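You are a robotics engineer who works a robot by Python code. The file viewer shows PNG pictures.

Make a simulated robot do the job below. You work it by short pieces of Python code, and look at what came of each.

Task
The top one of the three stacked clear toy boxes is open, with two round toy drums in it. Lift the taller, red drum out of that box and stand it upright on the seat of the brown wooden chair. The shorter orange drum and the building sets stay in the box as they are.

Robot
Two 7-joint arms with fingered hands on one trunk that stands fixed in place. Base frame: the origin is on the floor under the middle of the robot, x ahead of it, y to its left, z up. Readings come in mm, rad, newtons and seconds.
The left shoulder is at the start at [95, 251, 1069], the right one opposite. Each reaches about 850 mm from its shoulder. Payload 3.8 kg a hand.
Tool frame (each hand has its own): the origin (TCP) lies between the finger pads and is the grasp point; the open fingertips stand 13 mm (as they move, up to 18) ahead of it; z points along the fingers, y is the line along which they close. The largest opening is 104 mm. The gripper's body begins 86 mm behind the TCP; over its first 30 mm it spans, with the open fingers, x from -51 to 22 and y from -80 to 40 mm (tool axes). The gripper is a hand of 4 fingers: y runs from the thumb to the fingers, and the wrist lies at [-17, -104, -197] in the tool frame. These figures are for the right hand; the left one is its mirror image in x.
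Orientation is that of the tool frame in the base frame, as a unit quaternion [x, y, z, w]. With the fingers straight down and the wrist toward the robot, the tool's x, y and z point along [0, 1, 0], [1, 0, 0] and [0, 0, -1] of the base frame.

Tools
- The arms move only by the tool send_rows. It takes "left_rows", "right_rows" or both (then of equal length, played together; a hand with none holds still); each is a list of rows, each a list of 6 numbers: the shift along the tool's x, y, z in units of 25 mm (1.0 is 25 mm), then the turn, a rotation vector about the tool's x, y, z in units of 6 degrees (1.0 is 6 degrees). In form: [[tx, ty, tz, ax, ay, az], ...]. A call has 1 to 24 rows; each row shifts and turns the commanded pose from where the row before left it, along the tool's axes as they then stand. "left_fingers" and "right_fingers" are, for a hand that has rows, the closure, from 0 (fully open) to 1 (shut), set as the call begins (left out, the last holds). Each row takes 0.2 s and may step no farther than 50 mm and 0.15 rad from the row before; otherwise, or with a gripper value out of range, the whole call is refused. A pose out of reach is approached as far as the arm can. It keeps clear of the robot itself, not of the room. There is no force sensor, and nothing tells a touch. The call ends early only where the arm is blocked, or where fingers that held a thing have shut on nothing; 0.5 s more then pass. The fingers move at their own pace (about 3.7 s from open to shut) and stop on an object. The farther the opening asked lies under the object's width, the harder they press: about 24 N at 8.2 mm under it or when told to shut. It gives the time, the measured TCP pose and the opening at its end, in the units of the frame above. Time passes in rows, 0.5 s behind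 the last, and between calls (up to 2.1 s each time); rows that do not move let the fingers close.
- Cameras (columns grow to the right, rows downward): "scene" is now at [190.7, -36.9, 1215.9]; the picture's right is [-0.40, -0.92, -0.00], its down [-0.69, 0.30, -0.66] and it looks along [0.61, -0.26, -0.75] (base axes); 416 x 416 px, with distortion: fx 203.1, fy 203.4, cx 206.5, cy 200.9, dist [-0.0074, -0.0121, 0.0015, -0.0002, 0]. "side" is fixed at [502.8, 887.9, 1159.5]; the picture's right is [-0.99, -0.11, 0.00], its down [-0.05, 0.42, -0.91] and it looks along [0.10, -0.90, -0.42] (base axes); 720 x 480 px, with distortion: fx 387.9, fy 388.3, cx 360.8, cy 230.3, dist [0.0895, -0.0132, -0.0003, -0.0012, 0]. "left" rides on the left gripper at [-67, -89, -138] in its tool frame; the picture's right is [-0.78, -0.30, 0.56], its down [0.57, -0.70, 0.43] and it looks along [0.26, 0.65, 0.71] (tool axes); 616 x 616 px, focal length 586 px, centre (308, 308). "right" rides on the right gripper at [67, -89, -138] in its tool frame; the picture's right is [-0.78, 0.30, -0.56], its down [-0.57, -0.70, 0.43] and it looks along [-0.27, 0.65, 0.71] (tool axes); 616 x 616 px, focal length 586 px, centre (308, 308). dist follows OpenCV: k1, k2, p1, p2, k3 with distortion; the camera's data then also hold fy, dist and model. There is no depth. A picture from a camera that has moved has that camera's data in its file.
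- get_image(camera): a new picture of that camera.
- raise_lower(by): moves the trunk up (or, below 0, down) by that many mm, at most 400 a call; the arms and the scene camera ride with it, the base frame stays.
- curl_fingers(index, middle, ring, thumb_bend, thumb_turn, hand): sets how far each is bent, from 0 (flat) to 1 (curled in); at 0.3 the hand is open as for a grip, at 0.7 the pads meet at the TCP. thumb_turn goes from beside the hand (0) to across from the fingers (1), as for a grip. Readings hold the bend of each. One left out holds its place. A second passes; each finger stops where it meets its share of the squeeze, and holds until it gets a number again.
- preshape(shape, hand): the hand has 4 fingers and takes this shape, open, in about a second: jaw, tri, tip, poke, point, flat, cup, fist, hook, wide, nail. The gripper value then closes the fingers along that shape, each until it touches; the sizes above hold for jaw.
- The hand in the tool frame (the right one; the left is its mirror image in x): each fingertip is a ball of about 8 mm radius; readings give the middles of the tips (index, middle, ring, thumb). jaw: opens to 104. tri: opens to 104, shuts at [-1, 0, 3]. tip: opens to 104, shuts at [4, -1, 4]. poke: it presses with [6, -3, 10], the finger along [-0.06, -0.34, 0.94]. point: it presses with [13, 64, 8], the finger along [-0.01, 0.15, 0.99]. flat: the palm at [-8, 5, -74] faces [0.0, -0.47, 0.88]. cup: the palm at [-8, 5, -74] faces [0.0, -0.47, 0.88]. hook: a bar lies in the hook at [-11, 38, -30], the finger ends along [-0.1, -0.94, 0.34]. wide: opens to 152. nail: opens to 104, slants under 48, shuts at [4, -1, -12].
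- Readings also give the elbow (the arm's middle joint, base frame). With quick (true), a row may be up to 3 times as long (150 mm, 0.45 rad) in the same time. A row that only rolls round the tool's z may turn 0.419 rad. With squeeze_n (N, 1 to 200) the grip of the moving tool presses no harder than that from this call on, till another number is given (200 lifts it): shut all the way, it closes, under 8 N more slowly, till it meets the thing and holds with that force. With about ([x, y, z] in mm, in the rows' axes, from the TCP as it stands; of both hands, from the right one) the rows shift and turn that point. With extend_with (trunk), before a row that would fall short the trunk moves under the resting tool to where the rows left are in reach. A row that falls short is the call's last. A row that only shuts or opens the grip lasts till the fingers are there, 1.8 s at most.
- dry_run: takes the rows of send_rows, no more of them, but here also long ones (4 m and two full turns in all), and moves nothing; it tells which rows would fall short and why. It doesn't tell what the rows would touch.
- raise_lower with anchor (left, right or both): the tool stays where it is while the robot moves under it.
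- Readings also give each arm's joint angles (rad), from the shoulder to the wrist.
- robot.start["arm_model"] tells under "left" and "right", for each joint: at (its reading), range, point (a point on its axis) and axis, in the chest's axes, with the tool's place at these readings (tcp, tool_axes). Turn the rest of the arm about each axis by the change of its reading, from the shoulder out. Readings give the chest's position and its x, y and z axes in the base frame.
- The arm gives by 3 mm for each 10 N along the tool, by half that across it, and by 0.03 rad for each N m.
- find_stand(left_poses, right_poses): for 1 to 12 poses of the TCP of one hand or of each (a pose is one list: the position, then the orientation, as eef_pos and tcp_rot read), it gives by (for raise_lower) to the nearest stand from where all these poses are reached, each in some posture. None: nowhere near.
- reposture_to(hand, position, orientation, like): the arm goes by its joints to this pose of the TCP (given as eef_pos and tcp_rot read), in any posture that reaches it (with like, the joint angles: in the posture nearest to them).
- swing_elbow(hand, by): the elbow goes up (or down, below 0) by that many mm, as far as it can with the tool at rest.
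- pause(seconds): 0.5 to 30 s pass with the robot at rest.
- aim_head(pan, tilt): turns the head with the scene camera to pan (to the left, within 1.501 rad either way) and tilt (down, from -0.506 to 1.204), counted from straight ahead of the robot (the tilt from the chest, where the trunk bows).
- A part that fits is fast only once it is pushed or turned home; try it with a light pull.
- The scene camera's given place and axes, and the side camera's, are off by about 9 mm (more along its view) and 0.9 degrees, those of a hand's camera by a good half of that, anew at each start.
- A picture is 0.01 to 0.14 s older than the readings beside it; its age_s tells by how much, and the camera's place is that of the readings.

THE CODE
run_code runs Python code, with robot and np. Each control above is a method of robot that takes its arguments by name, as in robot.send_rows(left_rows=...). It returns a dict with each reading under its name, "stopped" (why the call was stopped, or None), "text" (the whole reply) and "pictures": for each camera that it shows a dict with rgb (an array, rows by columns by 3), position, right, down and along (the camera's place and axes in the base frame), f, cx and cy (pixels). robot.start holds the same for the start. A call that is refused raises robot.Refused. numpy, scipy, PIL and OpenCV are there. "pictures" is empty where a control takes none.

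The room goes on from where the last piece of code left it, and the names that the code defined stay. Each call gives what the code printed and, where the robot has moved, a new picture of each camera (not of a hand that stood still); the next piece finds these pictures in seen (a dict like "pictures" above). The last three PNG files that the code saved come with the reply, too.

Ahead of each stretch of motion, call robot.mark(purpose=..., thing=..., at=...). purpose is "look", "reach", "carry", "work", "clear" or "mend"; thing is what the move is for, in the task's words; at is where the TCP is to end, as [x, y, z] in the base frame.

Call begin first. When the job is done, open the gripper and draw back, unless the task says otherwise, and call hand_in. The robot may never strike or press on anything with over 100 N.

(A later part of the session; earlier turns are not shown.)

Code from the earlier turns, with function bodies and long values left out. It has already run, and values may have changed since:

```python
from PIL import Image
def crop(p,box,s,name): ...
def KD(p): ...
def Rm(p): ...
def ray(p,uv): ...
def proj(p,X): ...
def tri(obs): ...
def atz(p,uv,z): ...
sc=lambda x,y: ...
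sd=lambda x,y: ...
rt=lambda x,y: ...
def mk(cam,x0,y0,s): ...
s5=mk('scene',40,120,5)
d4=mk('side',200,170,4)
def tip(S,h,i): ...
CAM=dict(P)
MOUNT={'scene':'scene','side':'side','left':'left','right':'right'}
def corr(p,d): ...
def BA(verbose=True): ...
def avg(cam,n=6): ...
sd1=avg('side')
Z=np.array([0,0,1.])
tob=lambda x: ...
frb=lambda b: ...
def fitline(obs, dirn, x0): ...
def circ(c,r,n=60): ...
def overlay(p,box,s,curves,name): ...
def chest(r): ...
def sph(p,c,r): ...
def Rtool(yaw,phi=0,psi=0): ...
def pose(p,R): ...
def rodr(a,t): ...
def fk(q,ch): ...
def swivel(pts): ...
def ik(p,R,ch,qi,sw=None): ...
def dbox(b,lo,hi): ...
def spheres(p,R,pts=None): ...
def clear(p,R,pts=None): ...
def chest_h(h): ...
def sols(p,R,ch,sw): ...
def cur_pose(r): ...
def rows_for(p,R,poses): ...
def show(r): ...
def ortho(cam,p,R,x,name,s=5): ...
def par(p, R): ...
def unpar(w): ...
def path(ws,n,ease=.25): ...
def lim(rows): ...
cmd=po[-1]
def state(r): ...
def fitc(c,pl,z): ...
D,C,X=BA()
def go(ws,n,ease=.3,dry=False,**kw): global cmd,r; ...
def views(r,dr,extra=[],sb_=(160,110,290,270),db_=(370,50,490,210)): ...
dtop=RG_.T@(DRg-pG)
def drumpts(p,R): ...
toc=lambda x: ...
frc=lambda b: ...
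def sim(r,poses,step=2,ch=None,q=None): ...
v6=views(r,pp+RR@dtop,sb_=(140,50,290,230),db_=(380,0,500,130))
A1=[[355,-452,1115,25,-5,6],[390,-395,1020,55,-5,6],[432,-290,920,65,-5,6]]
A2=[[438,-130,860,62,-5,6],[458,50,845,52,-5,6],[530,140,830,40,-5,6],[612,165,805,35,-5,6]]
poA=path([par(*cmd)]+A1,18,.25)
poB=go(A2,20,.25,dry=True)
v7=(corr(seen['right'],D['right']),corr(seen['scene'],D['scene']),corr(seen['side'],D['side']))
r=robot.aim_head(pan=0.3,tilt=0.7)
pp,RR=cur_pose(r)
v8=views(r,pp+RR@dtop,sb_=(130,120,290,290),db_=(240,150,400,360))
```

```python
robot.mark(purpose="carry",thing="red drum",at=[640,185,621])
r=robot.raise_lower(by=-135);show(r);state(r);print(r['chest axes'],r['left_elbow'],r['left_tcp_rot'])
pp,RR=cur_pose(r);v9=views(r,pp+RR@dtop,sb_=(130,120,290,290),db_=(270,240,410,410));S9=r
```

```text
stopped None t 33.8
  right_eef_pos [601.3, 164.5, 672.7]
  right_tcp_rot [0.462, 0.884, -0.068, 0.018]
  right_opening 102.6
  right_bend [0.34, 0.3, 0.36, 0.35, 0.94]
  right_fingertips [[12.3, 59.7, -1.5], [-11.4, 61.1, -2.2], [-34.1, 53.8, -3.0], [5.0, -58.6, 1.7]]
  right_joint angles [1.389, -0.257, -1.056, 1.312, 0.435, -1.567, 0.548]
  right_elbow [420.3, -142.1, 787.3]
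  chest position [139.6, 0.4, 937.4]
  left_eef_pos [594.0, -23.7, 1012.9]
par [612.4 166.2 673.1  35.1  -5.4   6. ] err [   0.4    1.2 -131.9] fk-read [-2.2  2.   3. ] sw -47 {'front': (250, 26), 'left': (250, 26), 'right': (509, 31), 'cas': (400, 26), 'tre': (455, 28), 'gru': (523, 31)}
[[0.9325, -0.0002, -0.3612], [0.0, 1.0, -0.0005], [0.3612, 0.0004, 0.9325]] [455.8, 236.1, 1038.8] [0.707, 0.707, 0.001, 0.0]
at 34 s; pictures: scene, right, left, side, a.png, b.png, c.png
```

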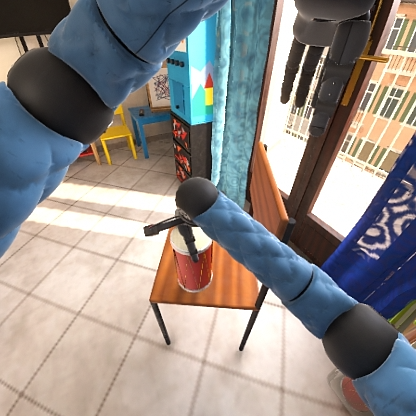

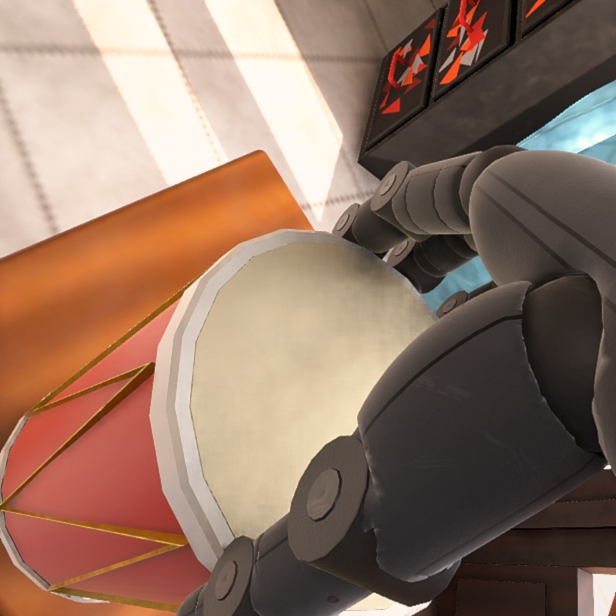

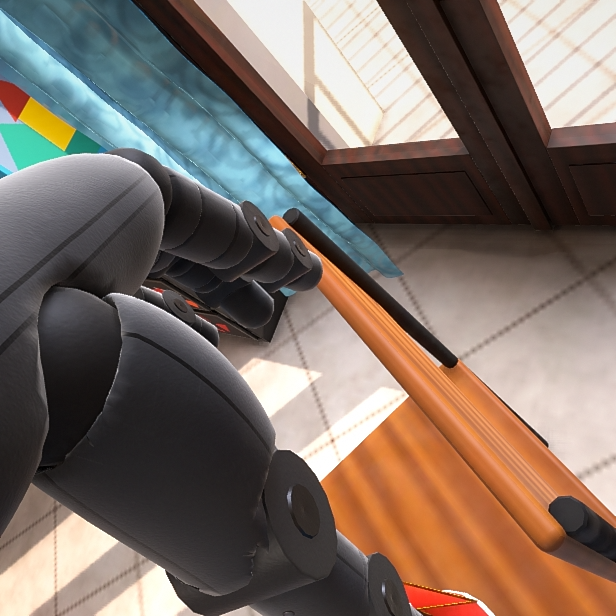

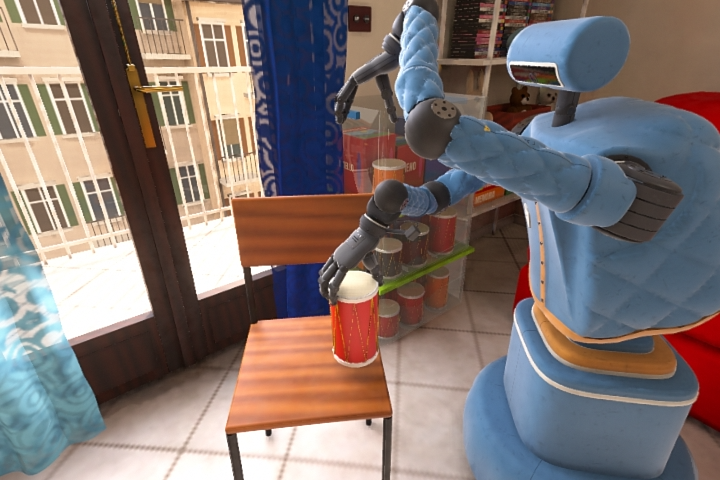

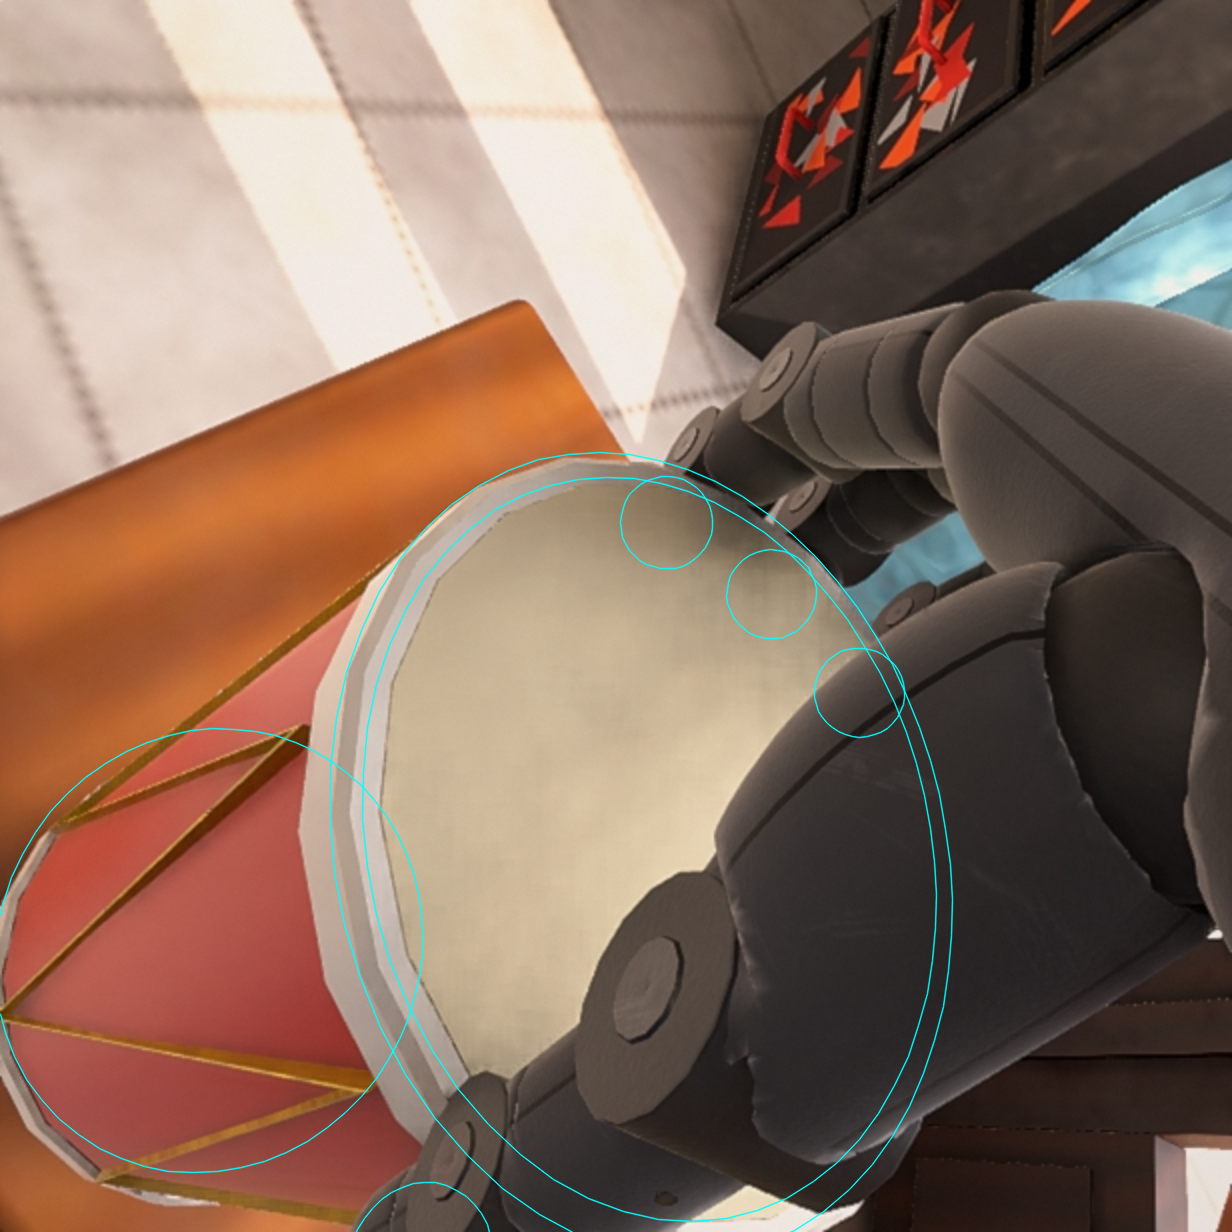

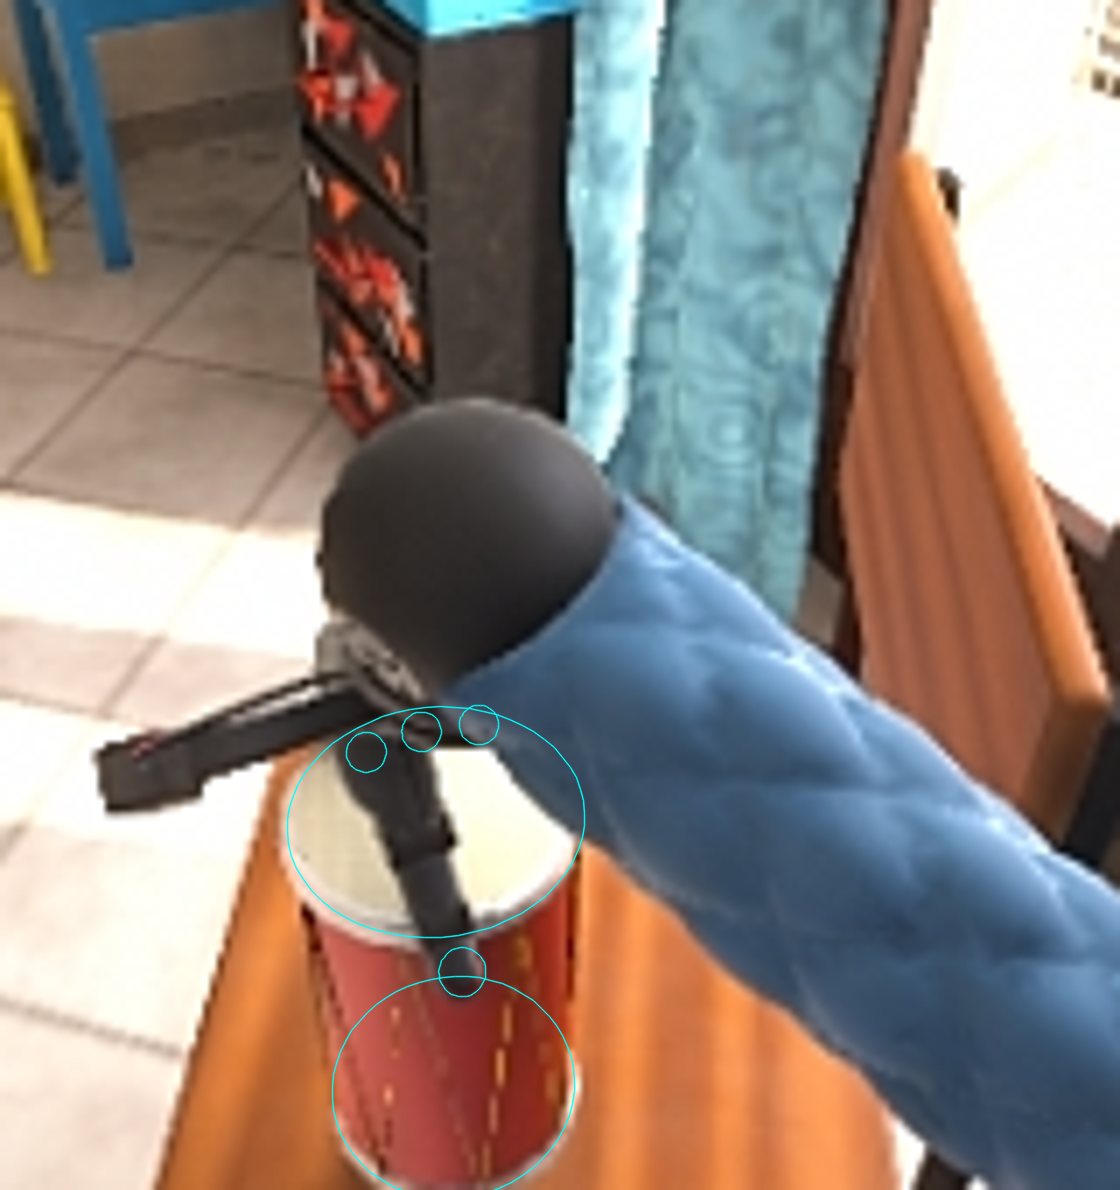

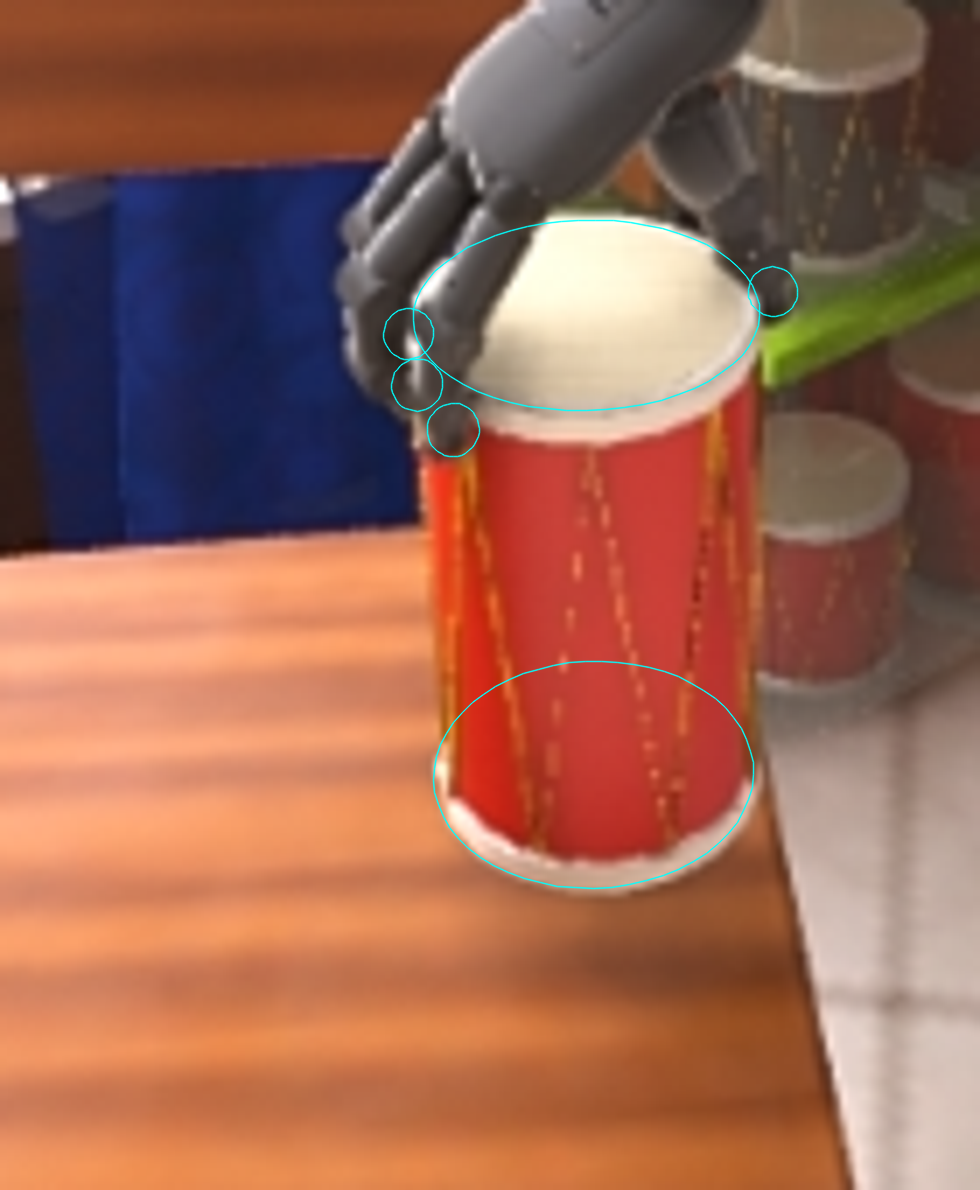

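```python
h=lambda x,y:((x+.5)/2-.5,(y+.5)/2-.5)
print('FF',tri([(v8[0],h(387,428)),(v9[0],h(524,298)),(v7[0],(344,116)),(C['side'],d4(103,1035)[1]),(C['scene'],s5(96,636)[1])]))
print('FF hand only',tri([(v8[0],h(387,428)),(v9[0],h(524,298)),(v7[0],(344,116))]))
print('FN',tri([(v7[0],(153,59)),(C['side'],d4(769,968)[1]),(C['scene'],s5(200,997)[1]),(v9[1],(149.5,299.5))]))
print('backN',tri([(v7[0],(406,108)),(C['side'],d4(698,96)[1]),(C['scene'],s5(511,408)[1]),(v9[1],(130+1085/7,120+700/7))]))
cmd=(cmd[0]-Z*135,cmd[1])
for tg in([650,195,30],[660,195,20],[670,190,15],[660,205,10],[650,205,20]):
    w=np.r_[tg[0],tg[1],622,tg[2],-5.3,5];print(tg,toc(w[:3]))
    po=go([np.r_[w[0]-4,w[1]-3,650,w[3:]],w],8,dry=True);sim(r,po,8)
```

```text
FF (array([847.3, 356.9, 443.9]), array([1.7, 0.4, 1.9, 2. , 2.1]))
FF hand only (array([848.2, 357.5, 442.9]), array([1.7, 0.5, 1.8]))
FN (array([512.3, 282.6, 445.4]), array([1.7, 1.4, 1.6, 0.8]))
backN (array([579.9, -32.5, 828.2]), array([1. , 0.7, 2.7, 1.3]))
[650, 195, 30] [113.9 213.6 622. ]
lim (np.float64(13.1), np.float64(0.027))
every row is in reach
right fingertips at the last pose, as now bent (base frame): [[686.0, 234.0, 618.0], [699.0, 215.0, 620.0], [703.0, 191.0, 624.0], [587.0, 170.0, 625.0]]
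7 [638.8 194.3 621.4] e 0.0 [1.41, -0.38, -1.1, 0.92, 0.39, -1.31, 0.58] sw -46 d 582 el [ 411.9 -104.2  799.1] back (62, 20) drum seat 0
[660, 195, 20] [123.7 211.5 622. ]
lim (np.float64(18.3), np.float64(0.061))
right hand would fall short: row 8 (row 8: joint 2 at its end (1 is at the shoulder); short by 6.0 mm and 0.0 rad; the last pose is in reach with the trunk moved by -50.0 mm; with extend_with the robot looks for a place from which the rows are in reach)
right fingertips at the last pose, as now bent (base frame): [[702.0, 227.0, 618.0], [712.0, 207.0, 620.0], [712.0, 182.0, 624.0], [593.0, 181.0, 625.0]]
7 [648.9 196.2 621.4] e 1.9 [1.69, -0.38, -1.57, 0.82, 0.83, -1.19, 0.96] sw -10 d 593 el [ 433.7 -101.   860.7] back (54, 21) drum seat 0
[670, 190, 15] [132.4 204.4 622. ]
lim (np.float64(21.0), np.float64(0.075))
right hand would fall short: row 6, 7 (row 6: joint 2 at its end (1 is at the shoulder); short by 5.0 mm and 0.017 rad; the last pose is in reach with the trunk moved by -50.0 mm; with extend_with the robot looks for a place from which the rows are in reach)
right fingertips at the last pose, as now bent (base frame): [[715.0, 219.0, 618.0], [723.0, 197.0, 620.0], [721.0, 173.0, 624.0], [603.0, 182.0, 625.0]]
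7 [659.  192.2 621.4] e 5.7 [1.69, -0.38, -1.57, 0.8, 0.81, -1.2, 1.03] sw -10 d 594 el [ 433.8 -101.   861.1] back (52, 21) drum seat 0
[660, 205, 10] [125.8 221.2 622. ]
lim (np.float64(21.3), np.float64(0.089))
right hand would fall short: row 6, 7 (row 6: joint 2 at its end (1 is at the shoulder); short by 19.0 mm and 0.07 rad; no clear posture reaches the last pose from here; it does with the tool turned by [0.209, -0.157, 0.0] rad about the base axes; with extend_with the robot looks for a place from which the rows are in reach)
right fingertips at the last pose, as now bent (base frame): [[707.0, 230.0, 618.0], [713.0, 208.0, 620.0], [709.0, 184.0, 624.0], [592.0, 203.0, 625.0]]
7 [649.2 208.1 621.4] e 15.1 [1.67, -0.38, -1.57, 0.85, 0.76, -1.23, 1.16] sw -11 d 589 el [ 432.8 -101.   857.3] back (59, 21) drum seat 0
[650, 205, 20] [116.  223.3 622. ]
lim (np.float64(18.3), np.float64(0.061))
right hand would fall short: row 6, 7 (row 6: joint 2 at its end (1 is at the shoulder); short by 6.0 mm and 0.0 rad; the last pose is in reach with the trunk moved by -50.0 mm; with extend_with the robot looks for a place from which the rows are in reach)
right fingertips at the last pose, as now bent (base frame): [[692.0, 238.0, 618.0], [702.0, 217.0, 620.0], [702.0, 193.0, 624.0], [584.0, 191.0, 625.0]]
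7 [638.9 206.2 621.4] e 4.8 [1.68, -0.38, -1.57, 0.86, 0.81, -1.2, 0.99] sw -11 d 588 el [ 433.1 -101.   858.4] back (59, 21) drum seat 0
at 34 s; pictures: scene, side
```

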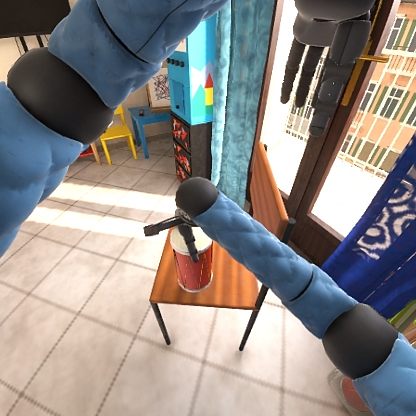

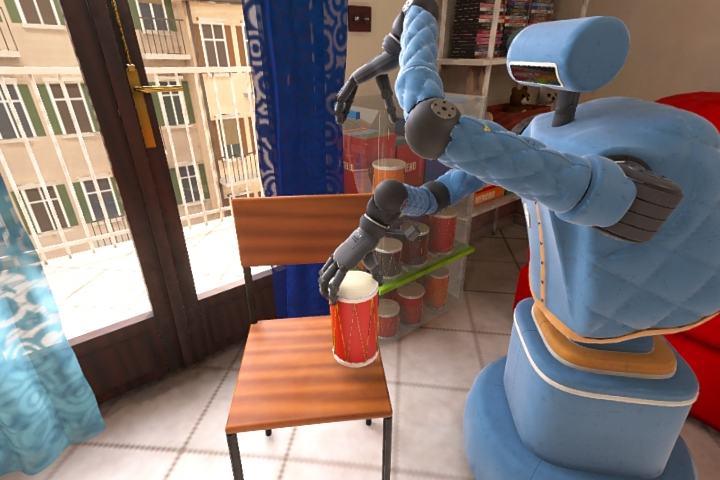

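```python
w=np.r_[660,180,618,35,-5.3,5]
ws=[np.r_[654,178,648,w[3:]],np.r_[660,180,630,w[3:]],w]
po=go(ws,11,.45,dry=True);sim(r,po,4)
d=robot.dry_run(right_rows=rows_for(*cmd,po))
assert 'every row is in reach' in d['text']
robot.mark(purpose="carry",thing="red drum",at=[float(v) for v in po[-1][0]])
go(ws,11,.45)
pp,RR=cur_pose(r);dt=pp+RR@dtop;print(dt);v10=views(r,dt,sb_=(130,170,290,320),db_=(260,260,400,430));S10=r
```

```text
lim (np.float64(11.7), np.float64(0.004))
every row is in reach
right fingertips at the last pose, as now bent (base frame): [[692.0, 222.0, 614.0], [707.0, 204.0, 616.0], [714.0, 181.0, 620.0], [599.0, 149.0, 621.0]]
3 [622.7 170.  664. ] e 0.0 [1.41, -0.28, -1.04, 1.19, 0.44, -1.47, 0.5] sw -47 d 547 el [ 423.5 -136.1  791.5] back (49, 19) drum seat 42
7 [648.8 178.3 631.5] e 0.0 [1.41, -0.33, -1.05, 0.98, 0.43, -1.32, 0.45] sw -47 d 575 el [ 419.1 -120.9  796.2] back (43, 20) drum seat 9
10 [648.9 178.3 617.4] e 0.0 [1.39, -0.33, -1.06, 0.96, 0.42, -1.28, 0.45] sw -47 d 577 el [ 416.3 -120.3  791.4] back (45, 20) drum seat 0
lim (np.float64(11.7), np.float64(0.004))
stopped None t 36.5
  right_eef_pos [652.3, 180.6, 625.4]
  right_tcp_rot [0.463, 0.884, -0.056, 0.025]
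  right_opening 103.3
  right_bend [0.34, 0.31, 0.37, 0.35, 0.95]
  right_fingertips [[11.8, 57.9, -1.7], [-11.2, 61.4, -3.4], [-34.1, 52.1, -3.1], [5.2, -60.2, 2.3]]
  right_joint angles [1.593, -0.274, -1.382, 0.967, 0.73, -1.189, 0.635]
  right_elbow [438.7, -136.5, 836.5]
  chest position [139.5, -0.0, 937.1]
  left_eef_pos [597.1, -23.6, 1010.5]
par [663.4 182.3 626.1  34.9  -5.5   4.4] err [3.4 2.3 8. ] fk-read [-3.7  1.9  2.6] sw -23 {'front': (248, 26), 'left': (248, 26), 'right': (511, 31), 'cas': (397, 26), 'tre': (457, 28), 'gru': (524, 31)}
[658.3 180.6 637.4]
at 36 s; pictures: scene, right, side, a.png, b.png, c.png
```

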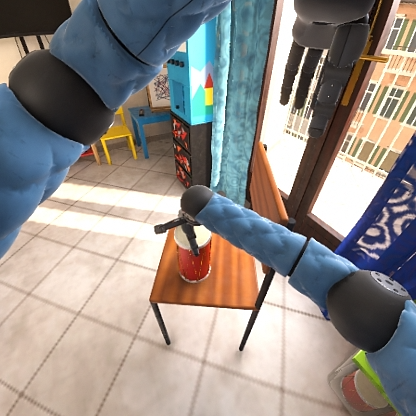

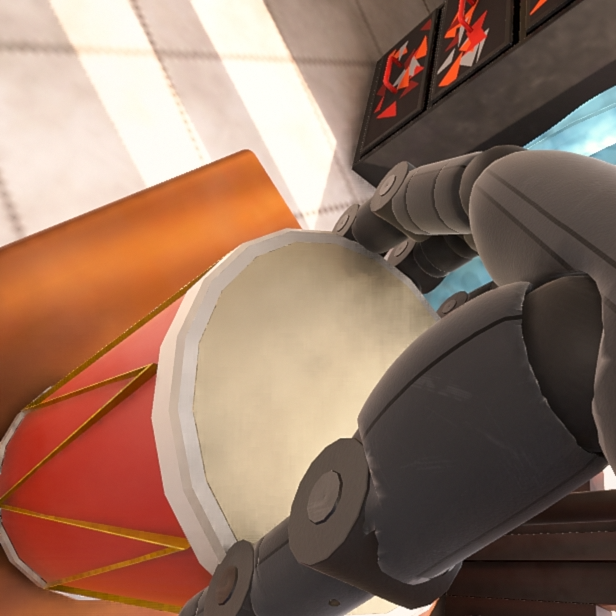

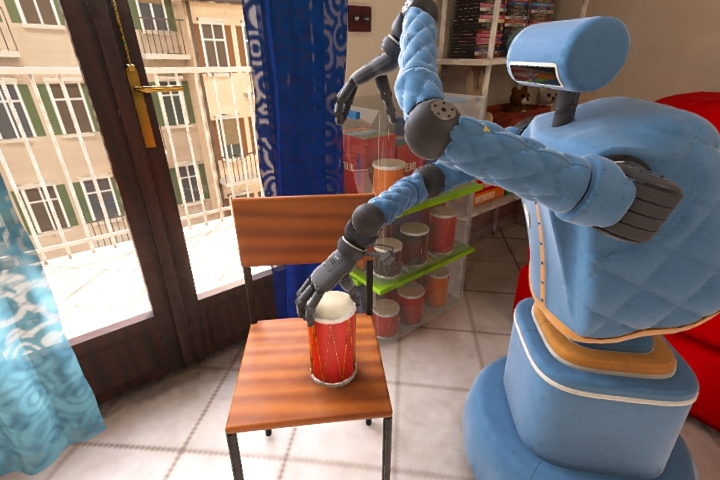

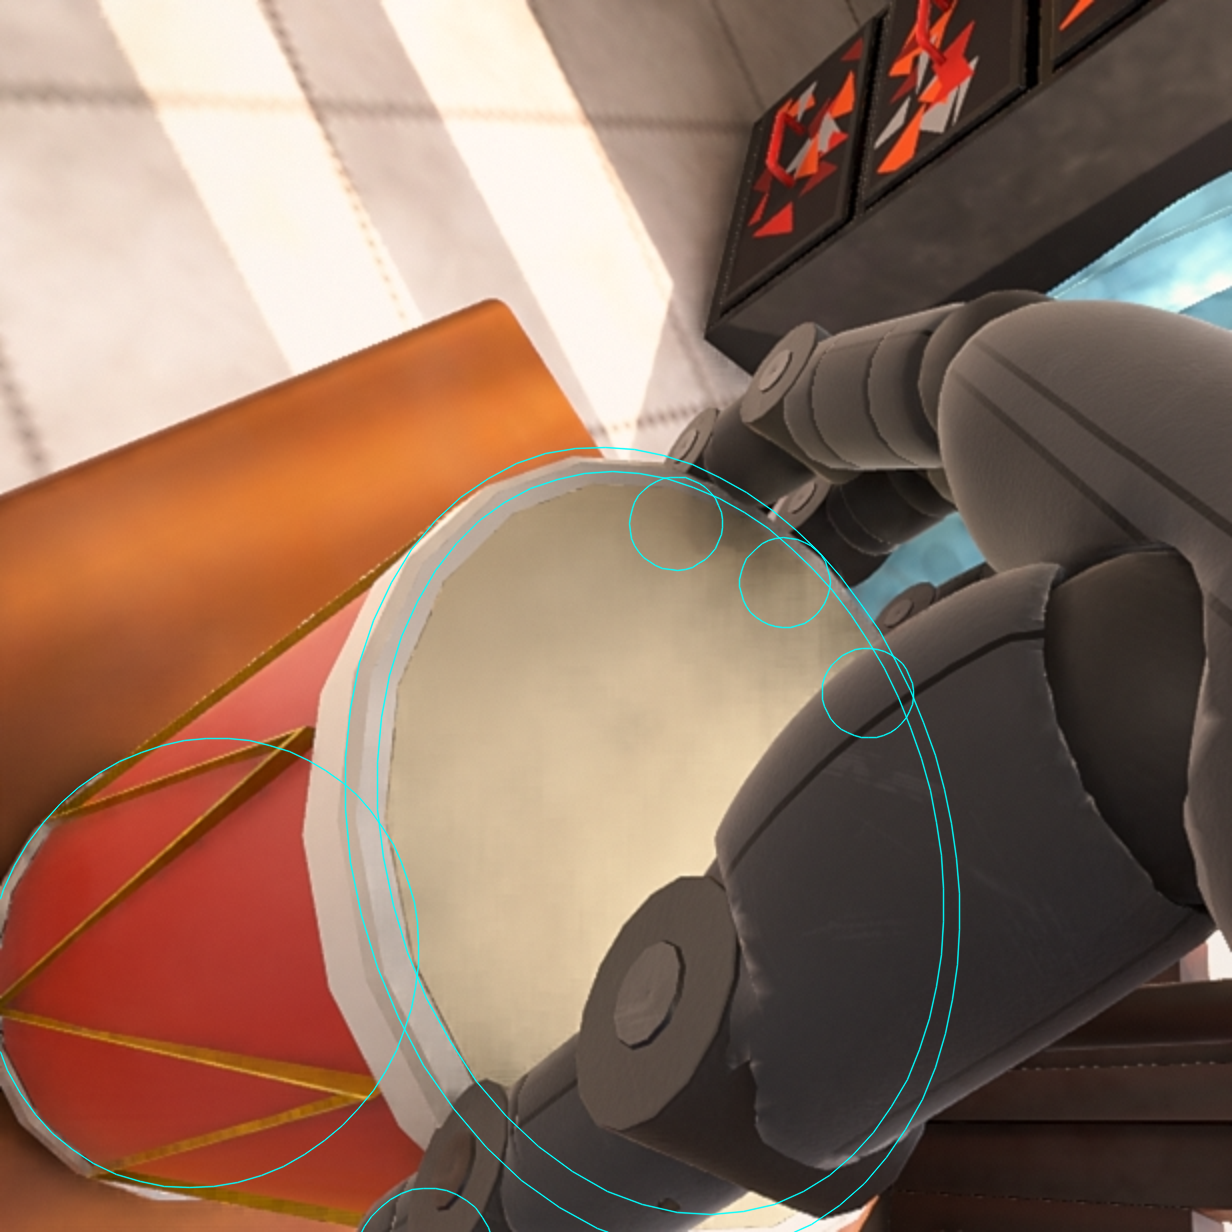

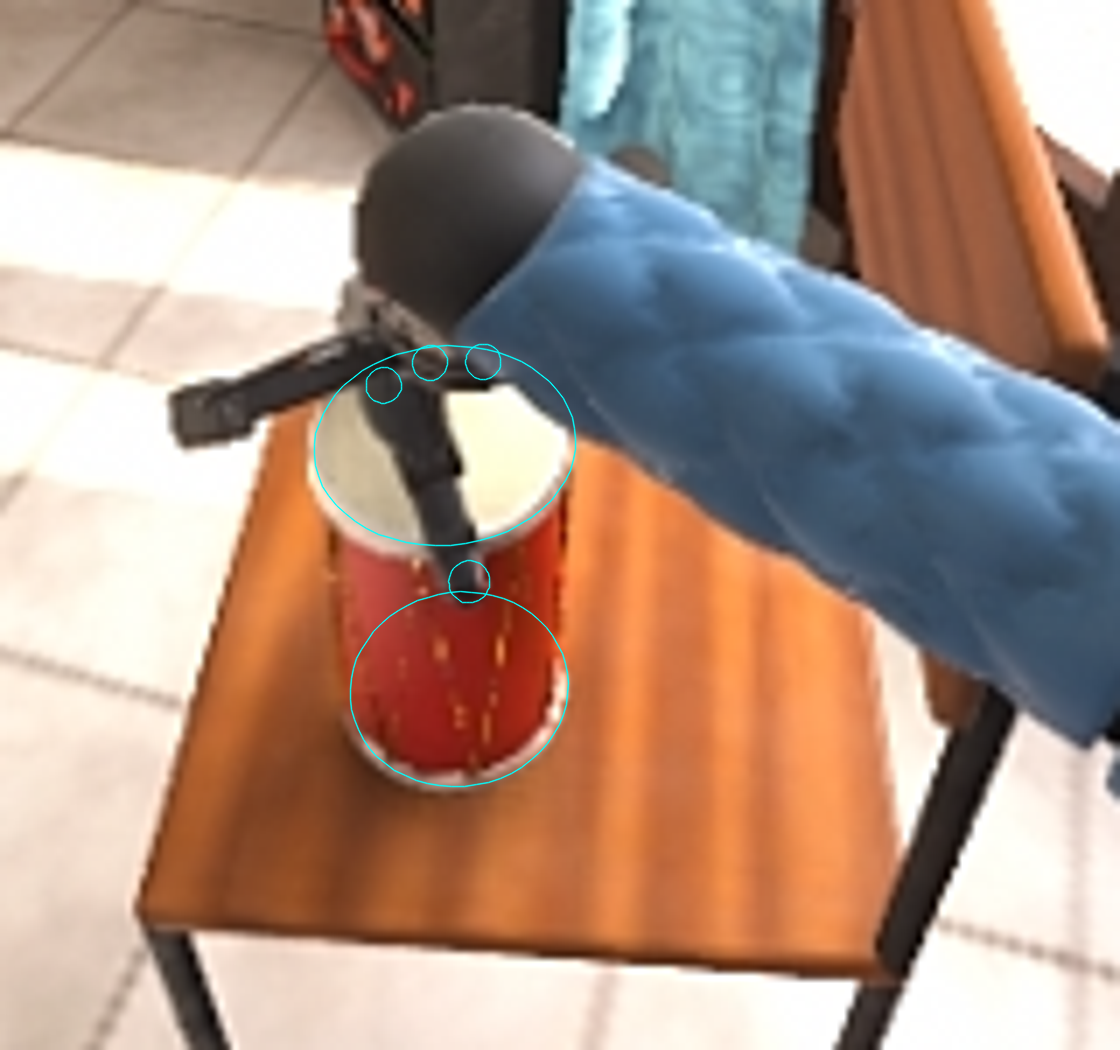

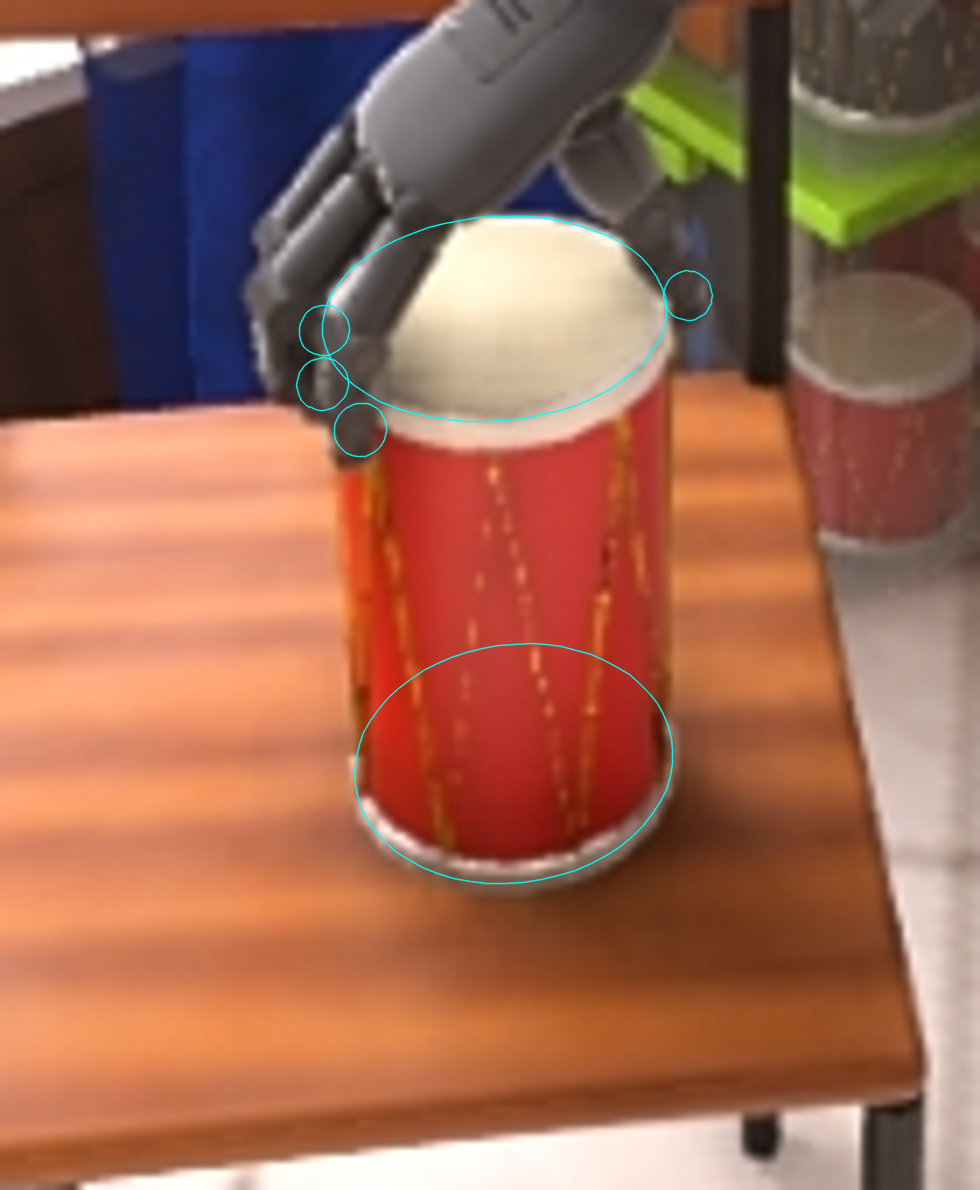

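```python
ws=[np.r_[659,180,675,35,-5.3,5],np.r_[625,168,715,35,-4,4],np.r_[565,145,730,35,-3,3]]
po=go(ws,11,.3,dry=True);sim(r,po,3)
robot.mark(purpose="clear",thing="red drum",at=[float(v) for v in po[-1][0]])
r=robot.curl_fingers(index=.14,middle=.14,ring=.14,thumb_bend=.1,hand='right');show(r);state(r)
if r['right_opening']>128:
    go(ws,11,.3)
v11=views(r,dt,sb_=(130,170,290,320),db_=(260,260,400,430))
```

```text
lim (np.float64(21.5), np.float64(0.013))
every row is in reach
right fingertips at the last pose, as now bent (base frame): [[596.0, 187.0, 728.0], [611.0, 170.0, 730.0], [617.0, 146.0, 732.0], [503.0, 113.0, 730.0]]
2 [648.6 178.3 653.3] e 0.0 [1.63, -0.26, -1.35, 1.01, 0.77, -1.24, 0.63] sw -23 d 572 el [ 446.7 -139.1  846.3] back (31, 20) drum seat 31
5 [624.  170.  708.1] e 0.0 [1.69, -0.18, -1.3, 1.23, 0.8, -1.39, 0.71] sw -23 d 541 el [ 458.5 -162.3  862.3] back (49, 20) drum seat 85
8 [570.  149.6 728.2] e 0.0 [1.67, -0.08, -1.29, 1.56, 0.79, -1.53, 0.87] sw -23 d 483 el [ 464.3 -195.8  854.8] back (75, 19) drum seat 104
10 [553.9 143.3 729.3] e 0.0 [1.66, -0.05, -1.29, 1.64, 0.78, -1.56, 0.91] sw -23 d 466 el [ 464.6 -203.3  851.2] back (82, 19) drum seat 105
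stopped None t 38.4
  right_eef_pos [650.7, 178.8, 617.2]
  right_tcp_rot [0.462, 0.884, -0.06, 0.023]
  right_opening 139.0
  right_bend [0.16, 0.14, 0.14, 0.08, 0.96]
  right_fingertips [[14.7, 78.0, -7.6], [-11.2, 85.2, -3.8], [-37.5, 80.4, -8.5], [-0.1, -75.2, -5.9]]
  right_joint angles [1.585, -0.269, -1.386, 0.969, 0.728, -1.189, 0.635]
  right_elbow [440.8, -138.4, 834.0]
  chest position [140.8, 0.7, 936.0]
  left_eef_pos [597.1, -23.4, 1010.9]
par [661.8 180.5 617.8  35.1  -5.5   4.9] err [ 1.8  0.5 -0.2] fk-read [-2.   1.4  3.8] sw -23 {'front': (247, 26), 'left': (247, 26), 'right': (511, 31), 'cas': (396, 26), 'tre': (456, 28), 'gru': (524, 31)}
lim (np.float64(21.5), np.float64(0.013))
stopped None t 41.1
  right_eef_pos [555.6, 145.0, 730.1]
  right_tcp_rot [0.463, 0.886, -0.035, 0.013]
  right_opening 140.7
  right_bend [0.13, 0.14, 0.14, 0.15, 0.96]
  right_fingertips [[15.1, 80.2, -9.0], [-11.3, 85.5, -4.1], [-37.5, 80.4, -8.5], [-0.7, -74.7, -5.1]]
  right_joint angles [1.89, -0.026, -1.513, 1.644, 0.976, -1.388, 1.079]
  right_elbow [475.5, -214.1, 919.0]
  chest position [140.1, 0.0, 937.3]
  left_eef_pos [597.3, -23.4, 1010.8]
par [566.7 146.7 730.9  34.9  -3.2   2.9] err [1.7 1.7 0.8] fk-read [-3.2  0.9  3.5] sw -4 {'front': (163, 26), 'left': (163, 26), 'right': (496, 31), 'cas': (317, 26), 'tre': (396, 27), 'gru': (490, 28)}
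at 41 s; pictures: scene, right, side, a.png, b.png, c.png
```

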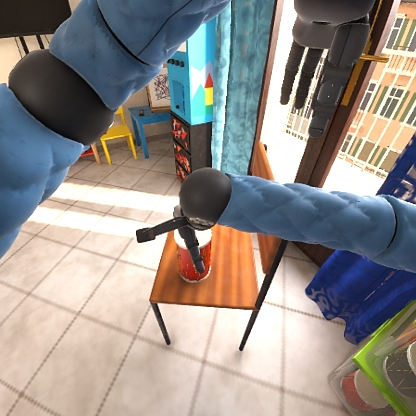

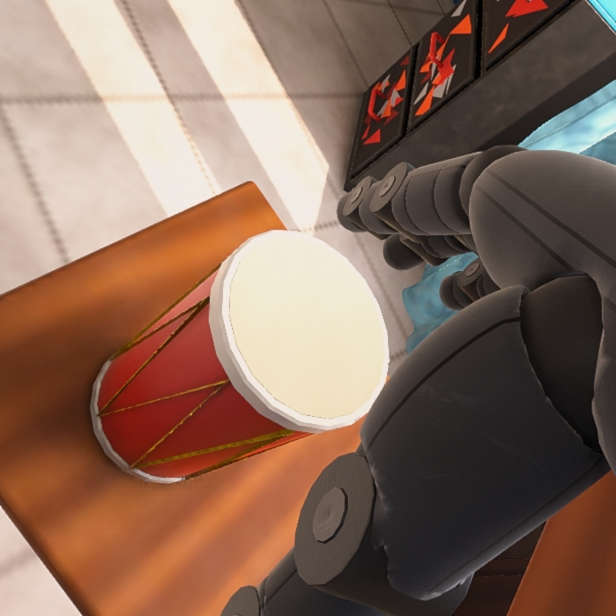

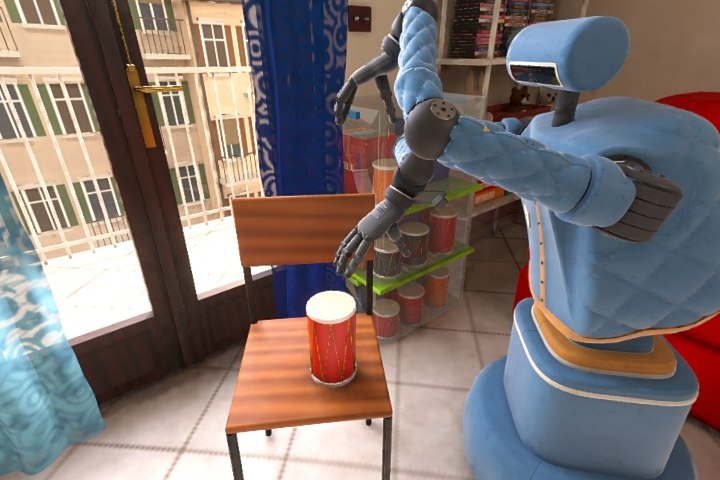

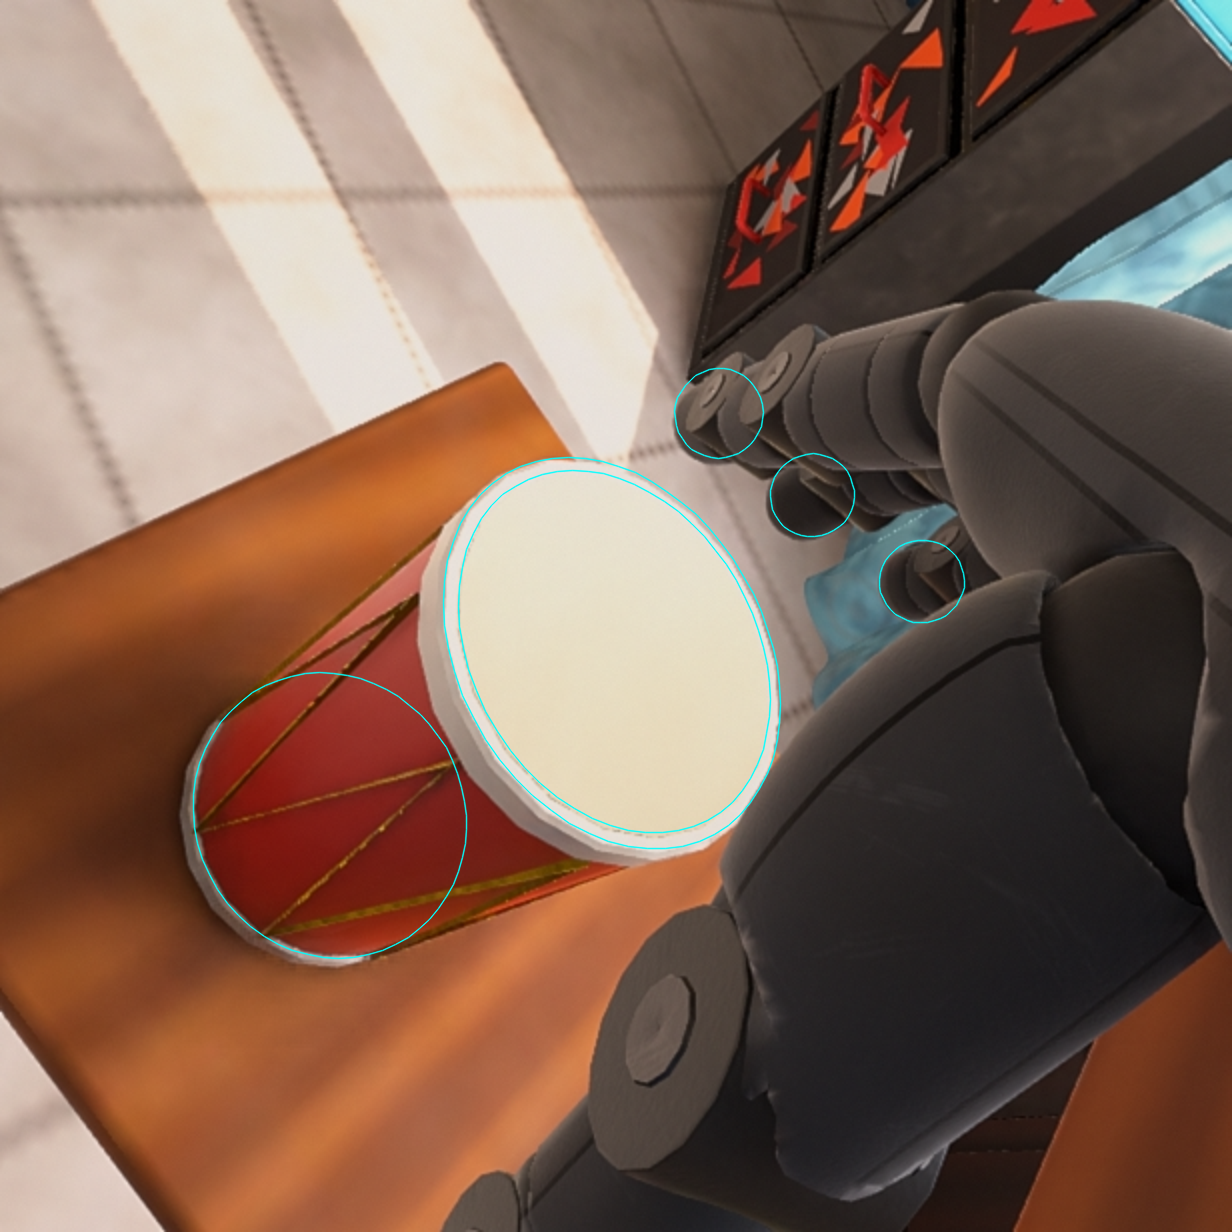

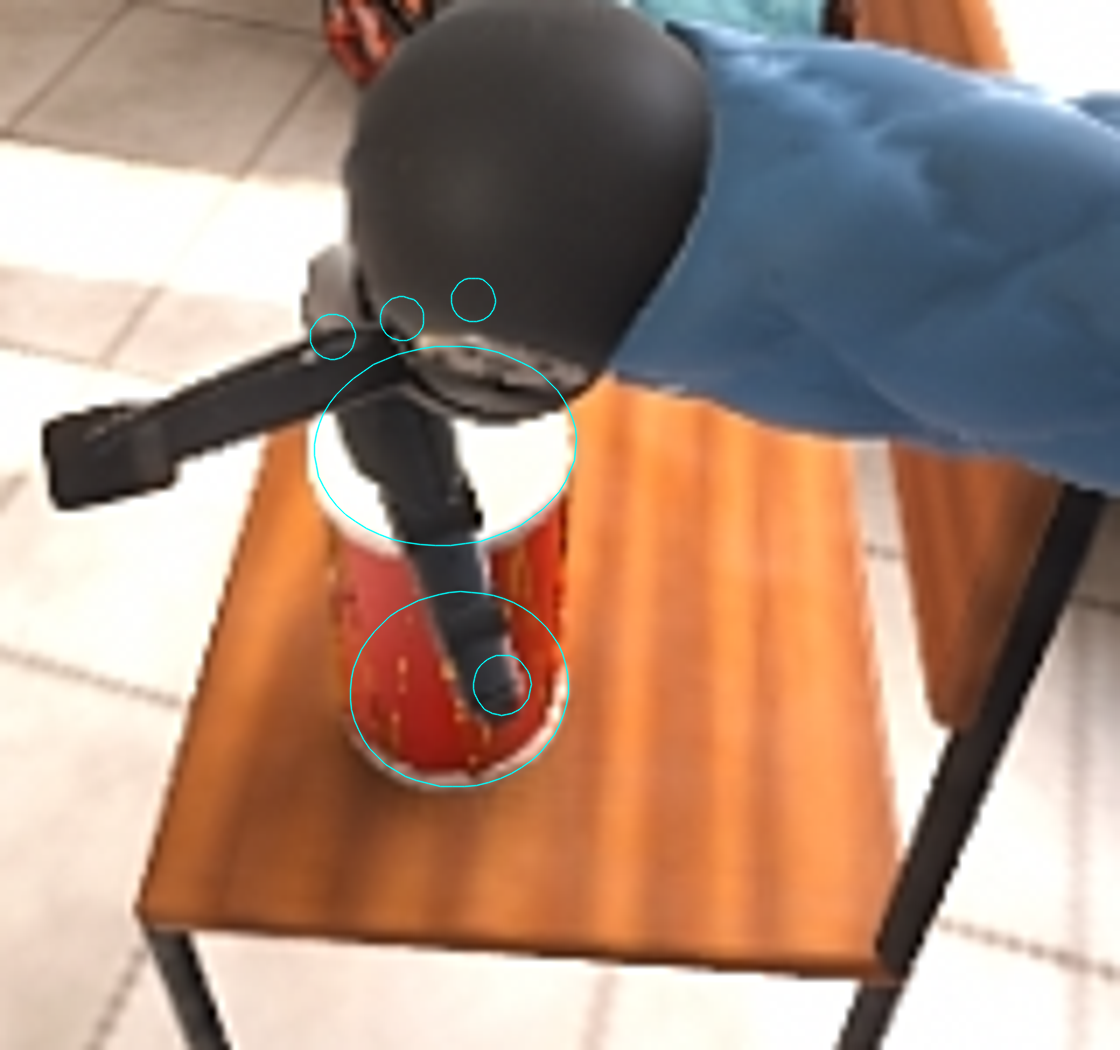

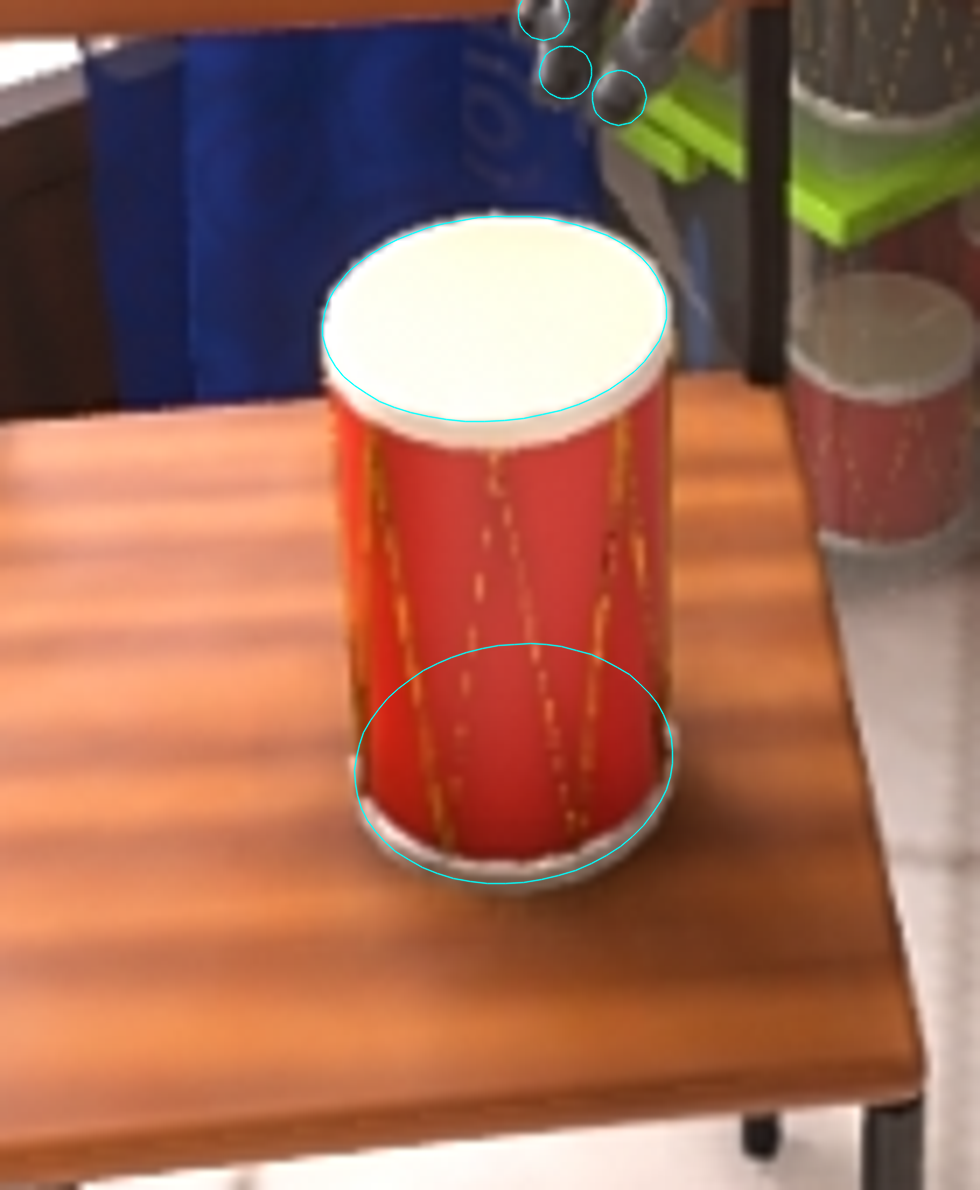

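```python
ims=[np.asarray(p['rgb']).astype('uint8')[80:450,215:495] for p in(sd1,v6[2],v11[2])]
im=Image.fromarray(np.concatenate(ims,1));im.resize((im.width*2,im.height*2),Image.BICUBIC).save('a.png')
print(toc(dt),min(tip(r,'right',i)[2] for i in range(4))-8-dt[2])
```

```text
[119.  197.8 637.4] 85.18329303342216
at 41 s; pictures: a.png
```

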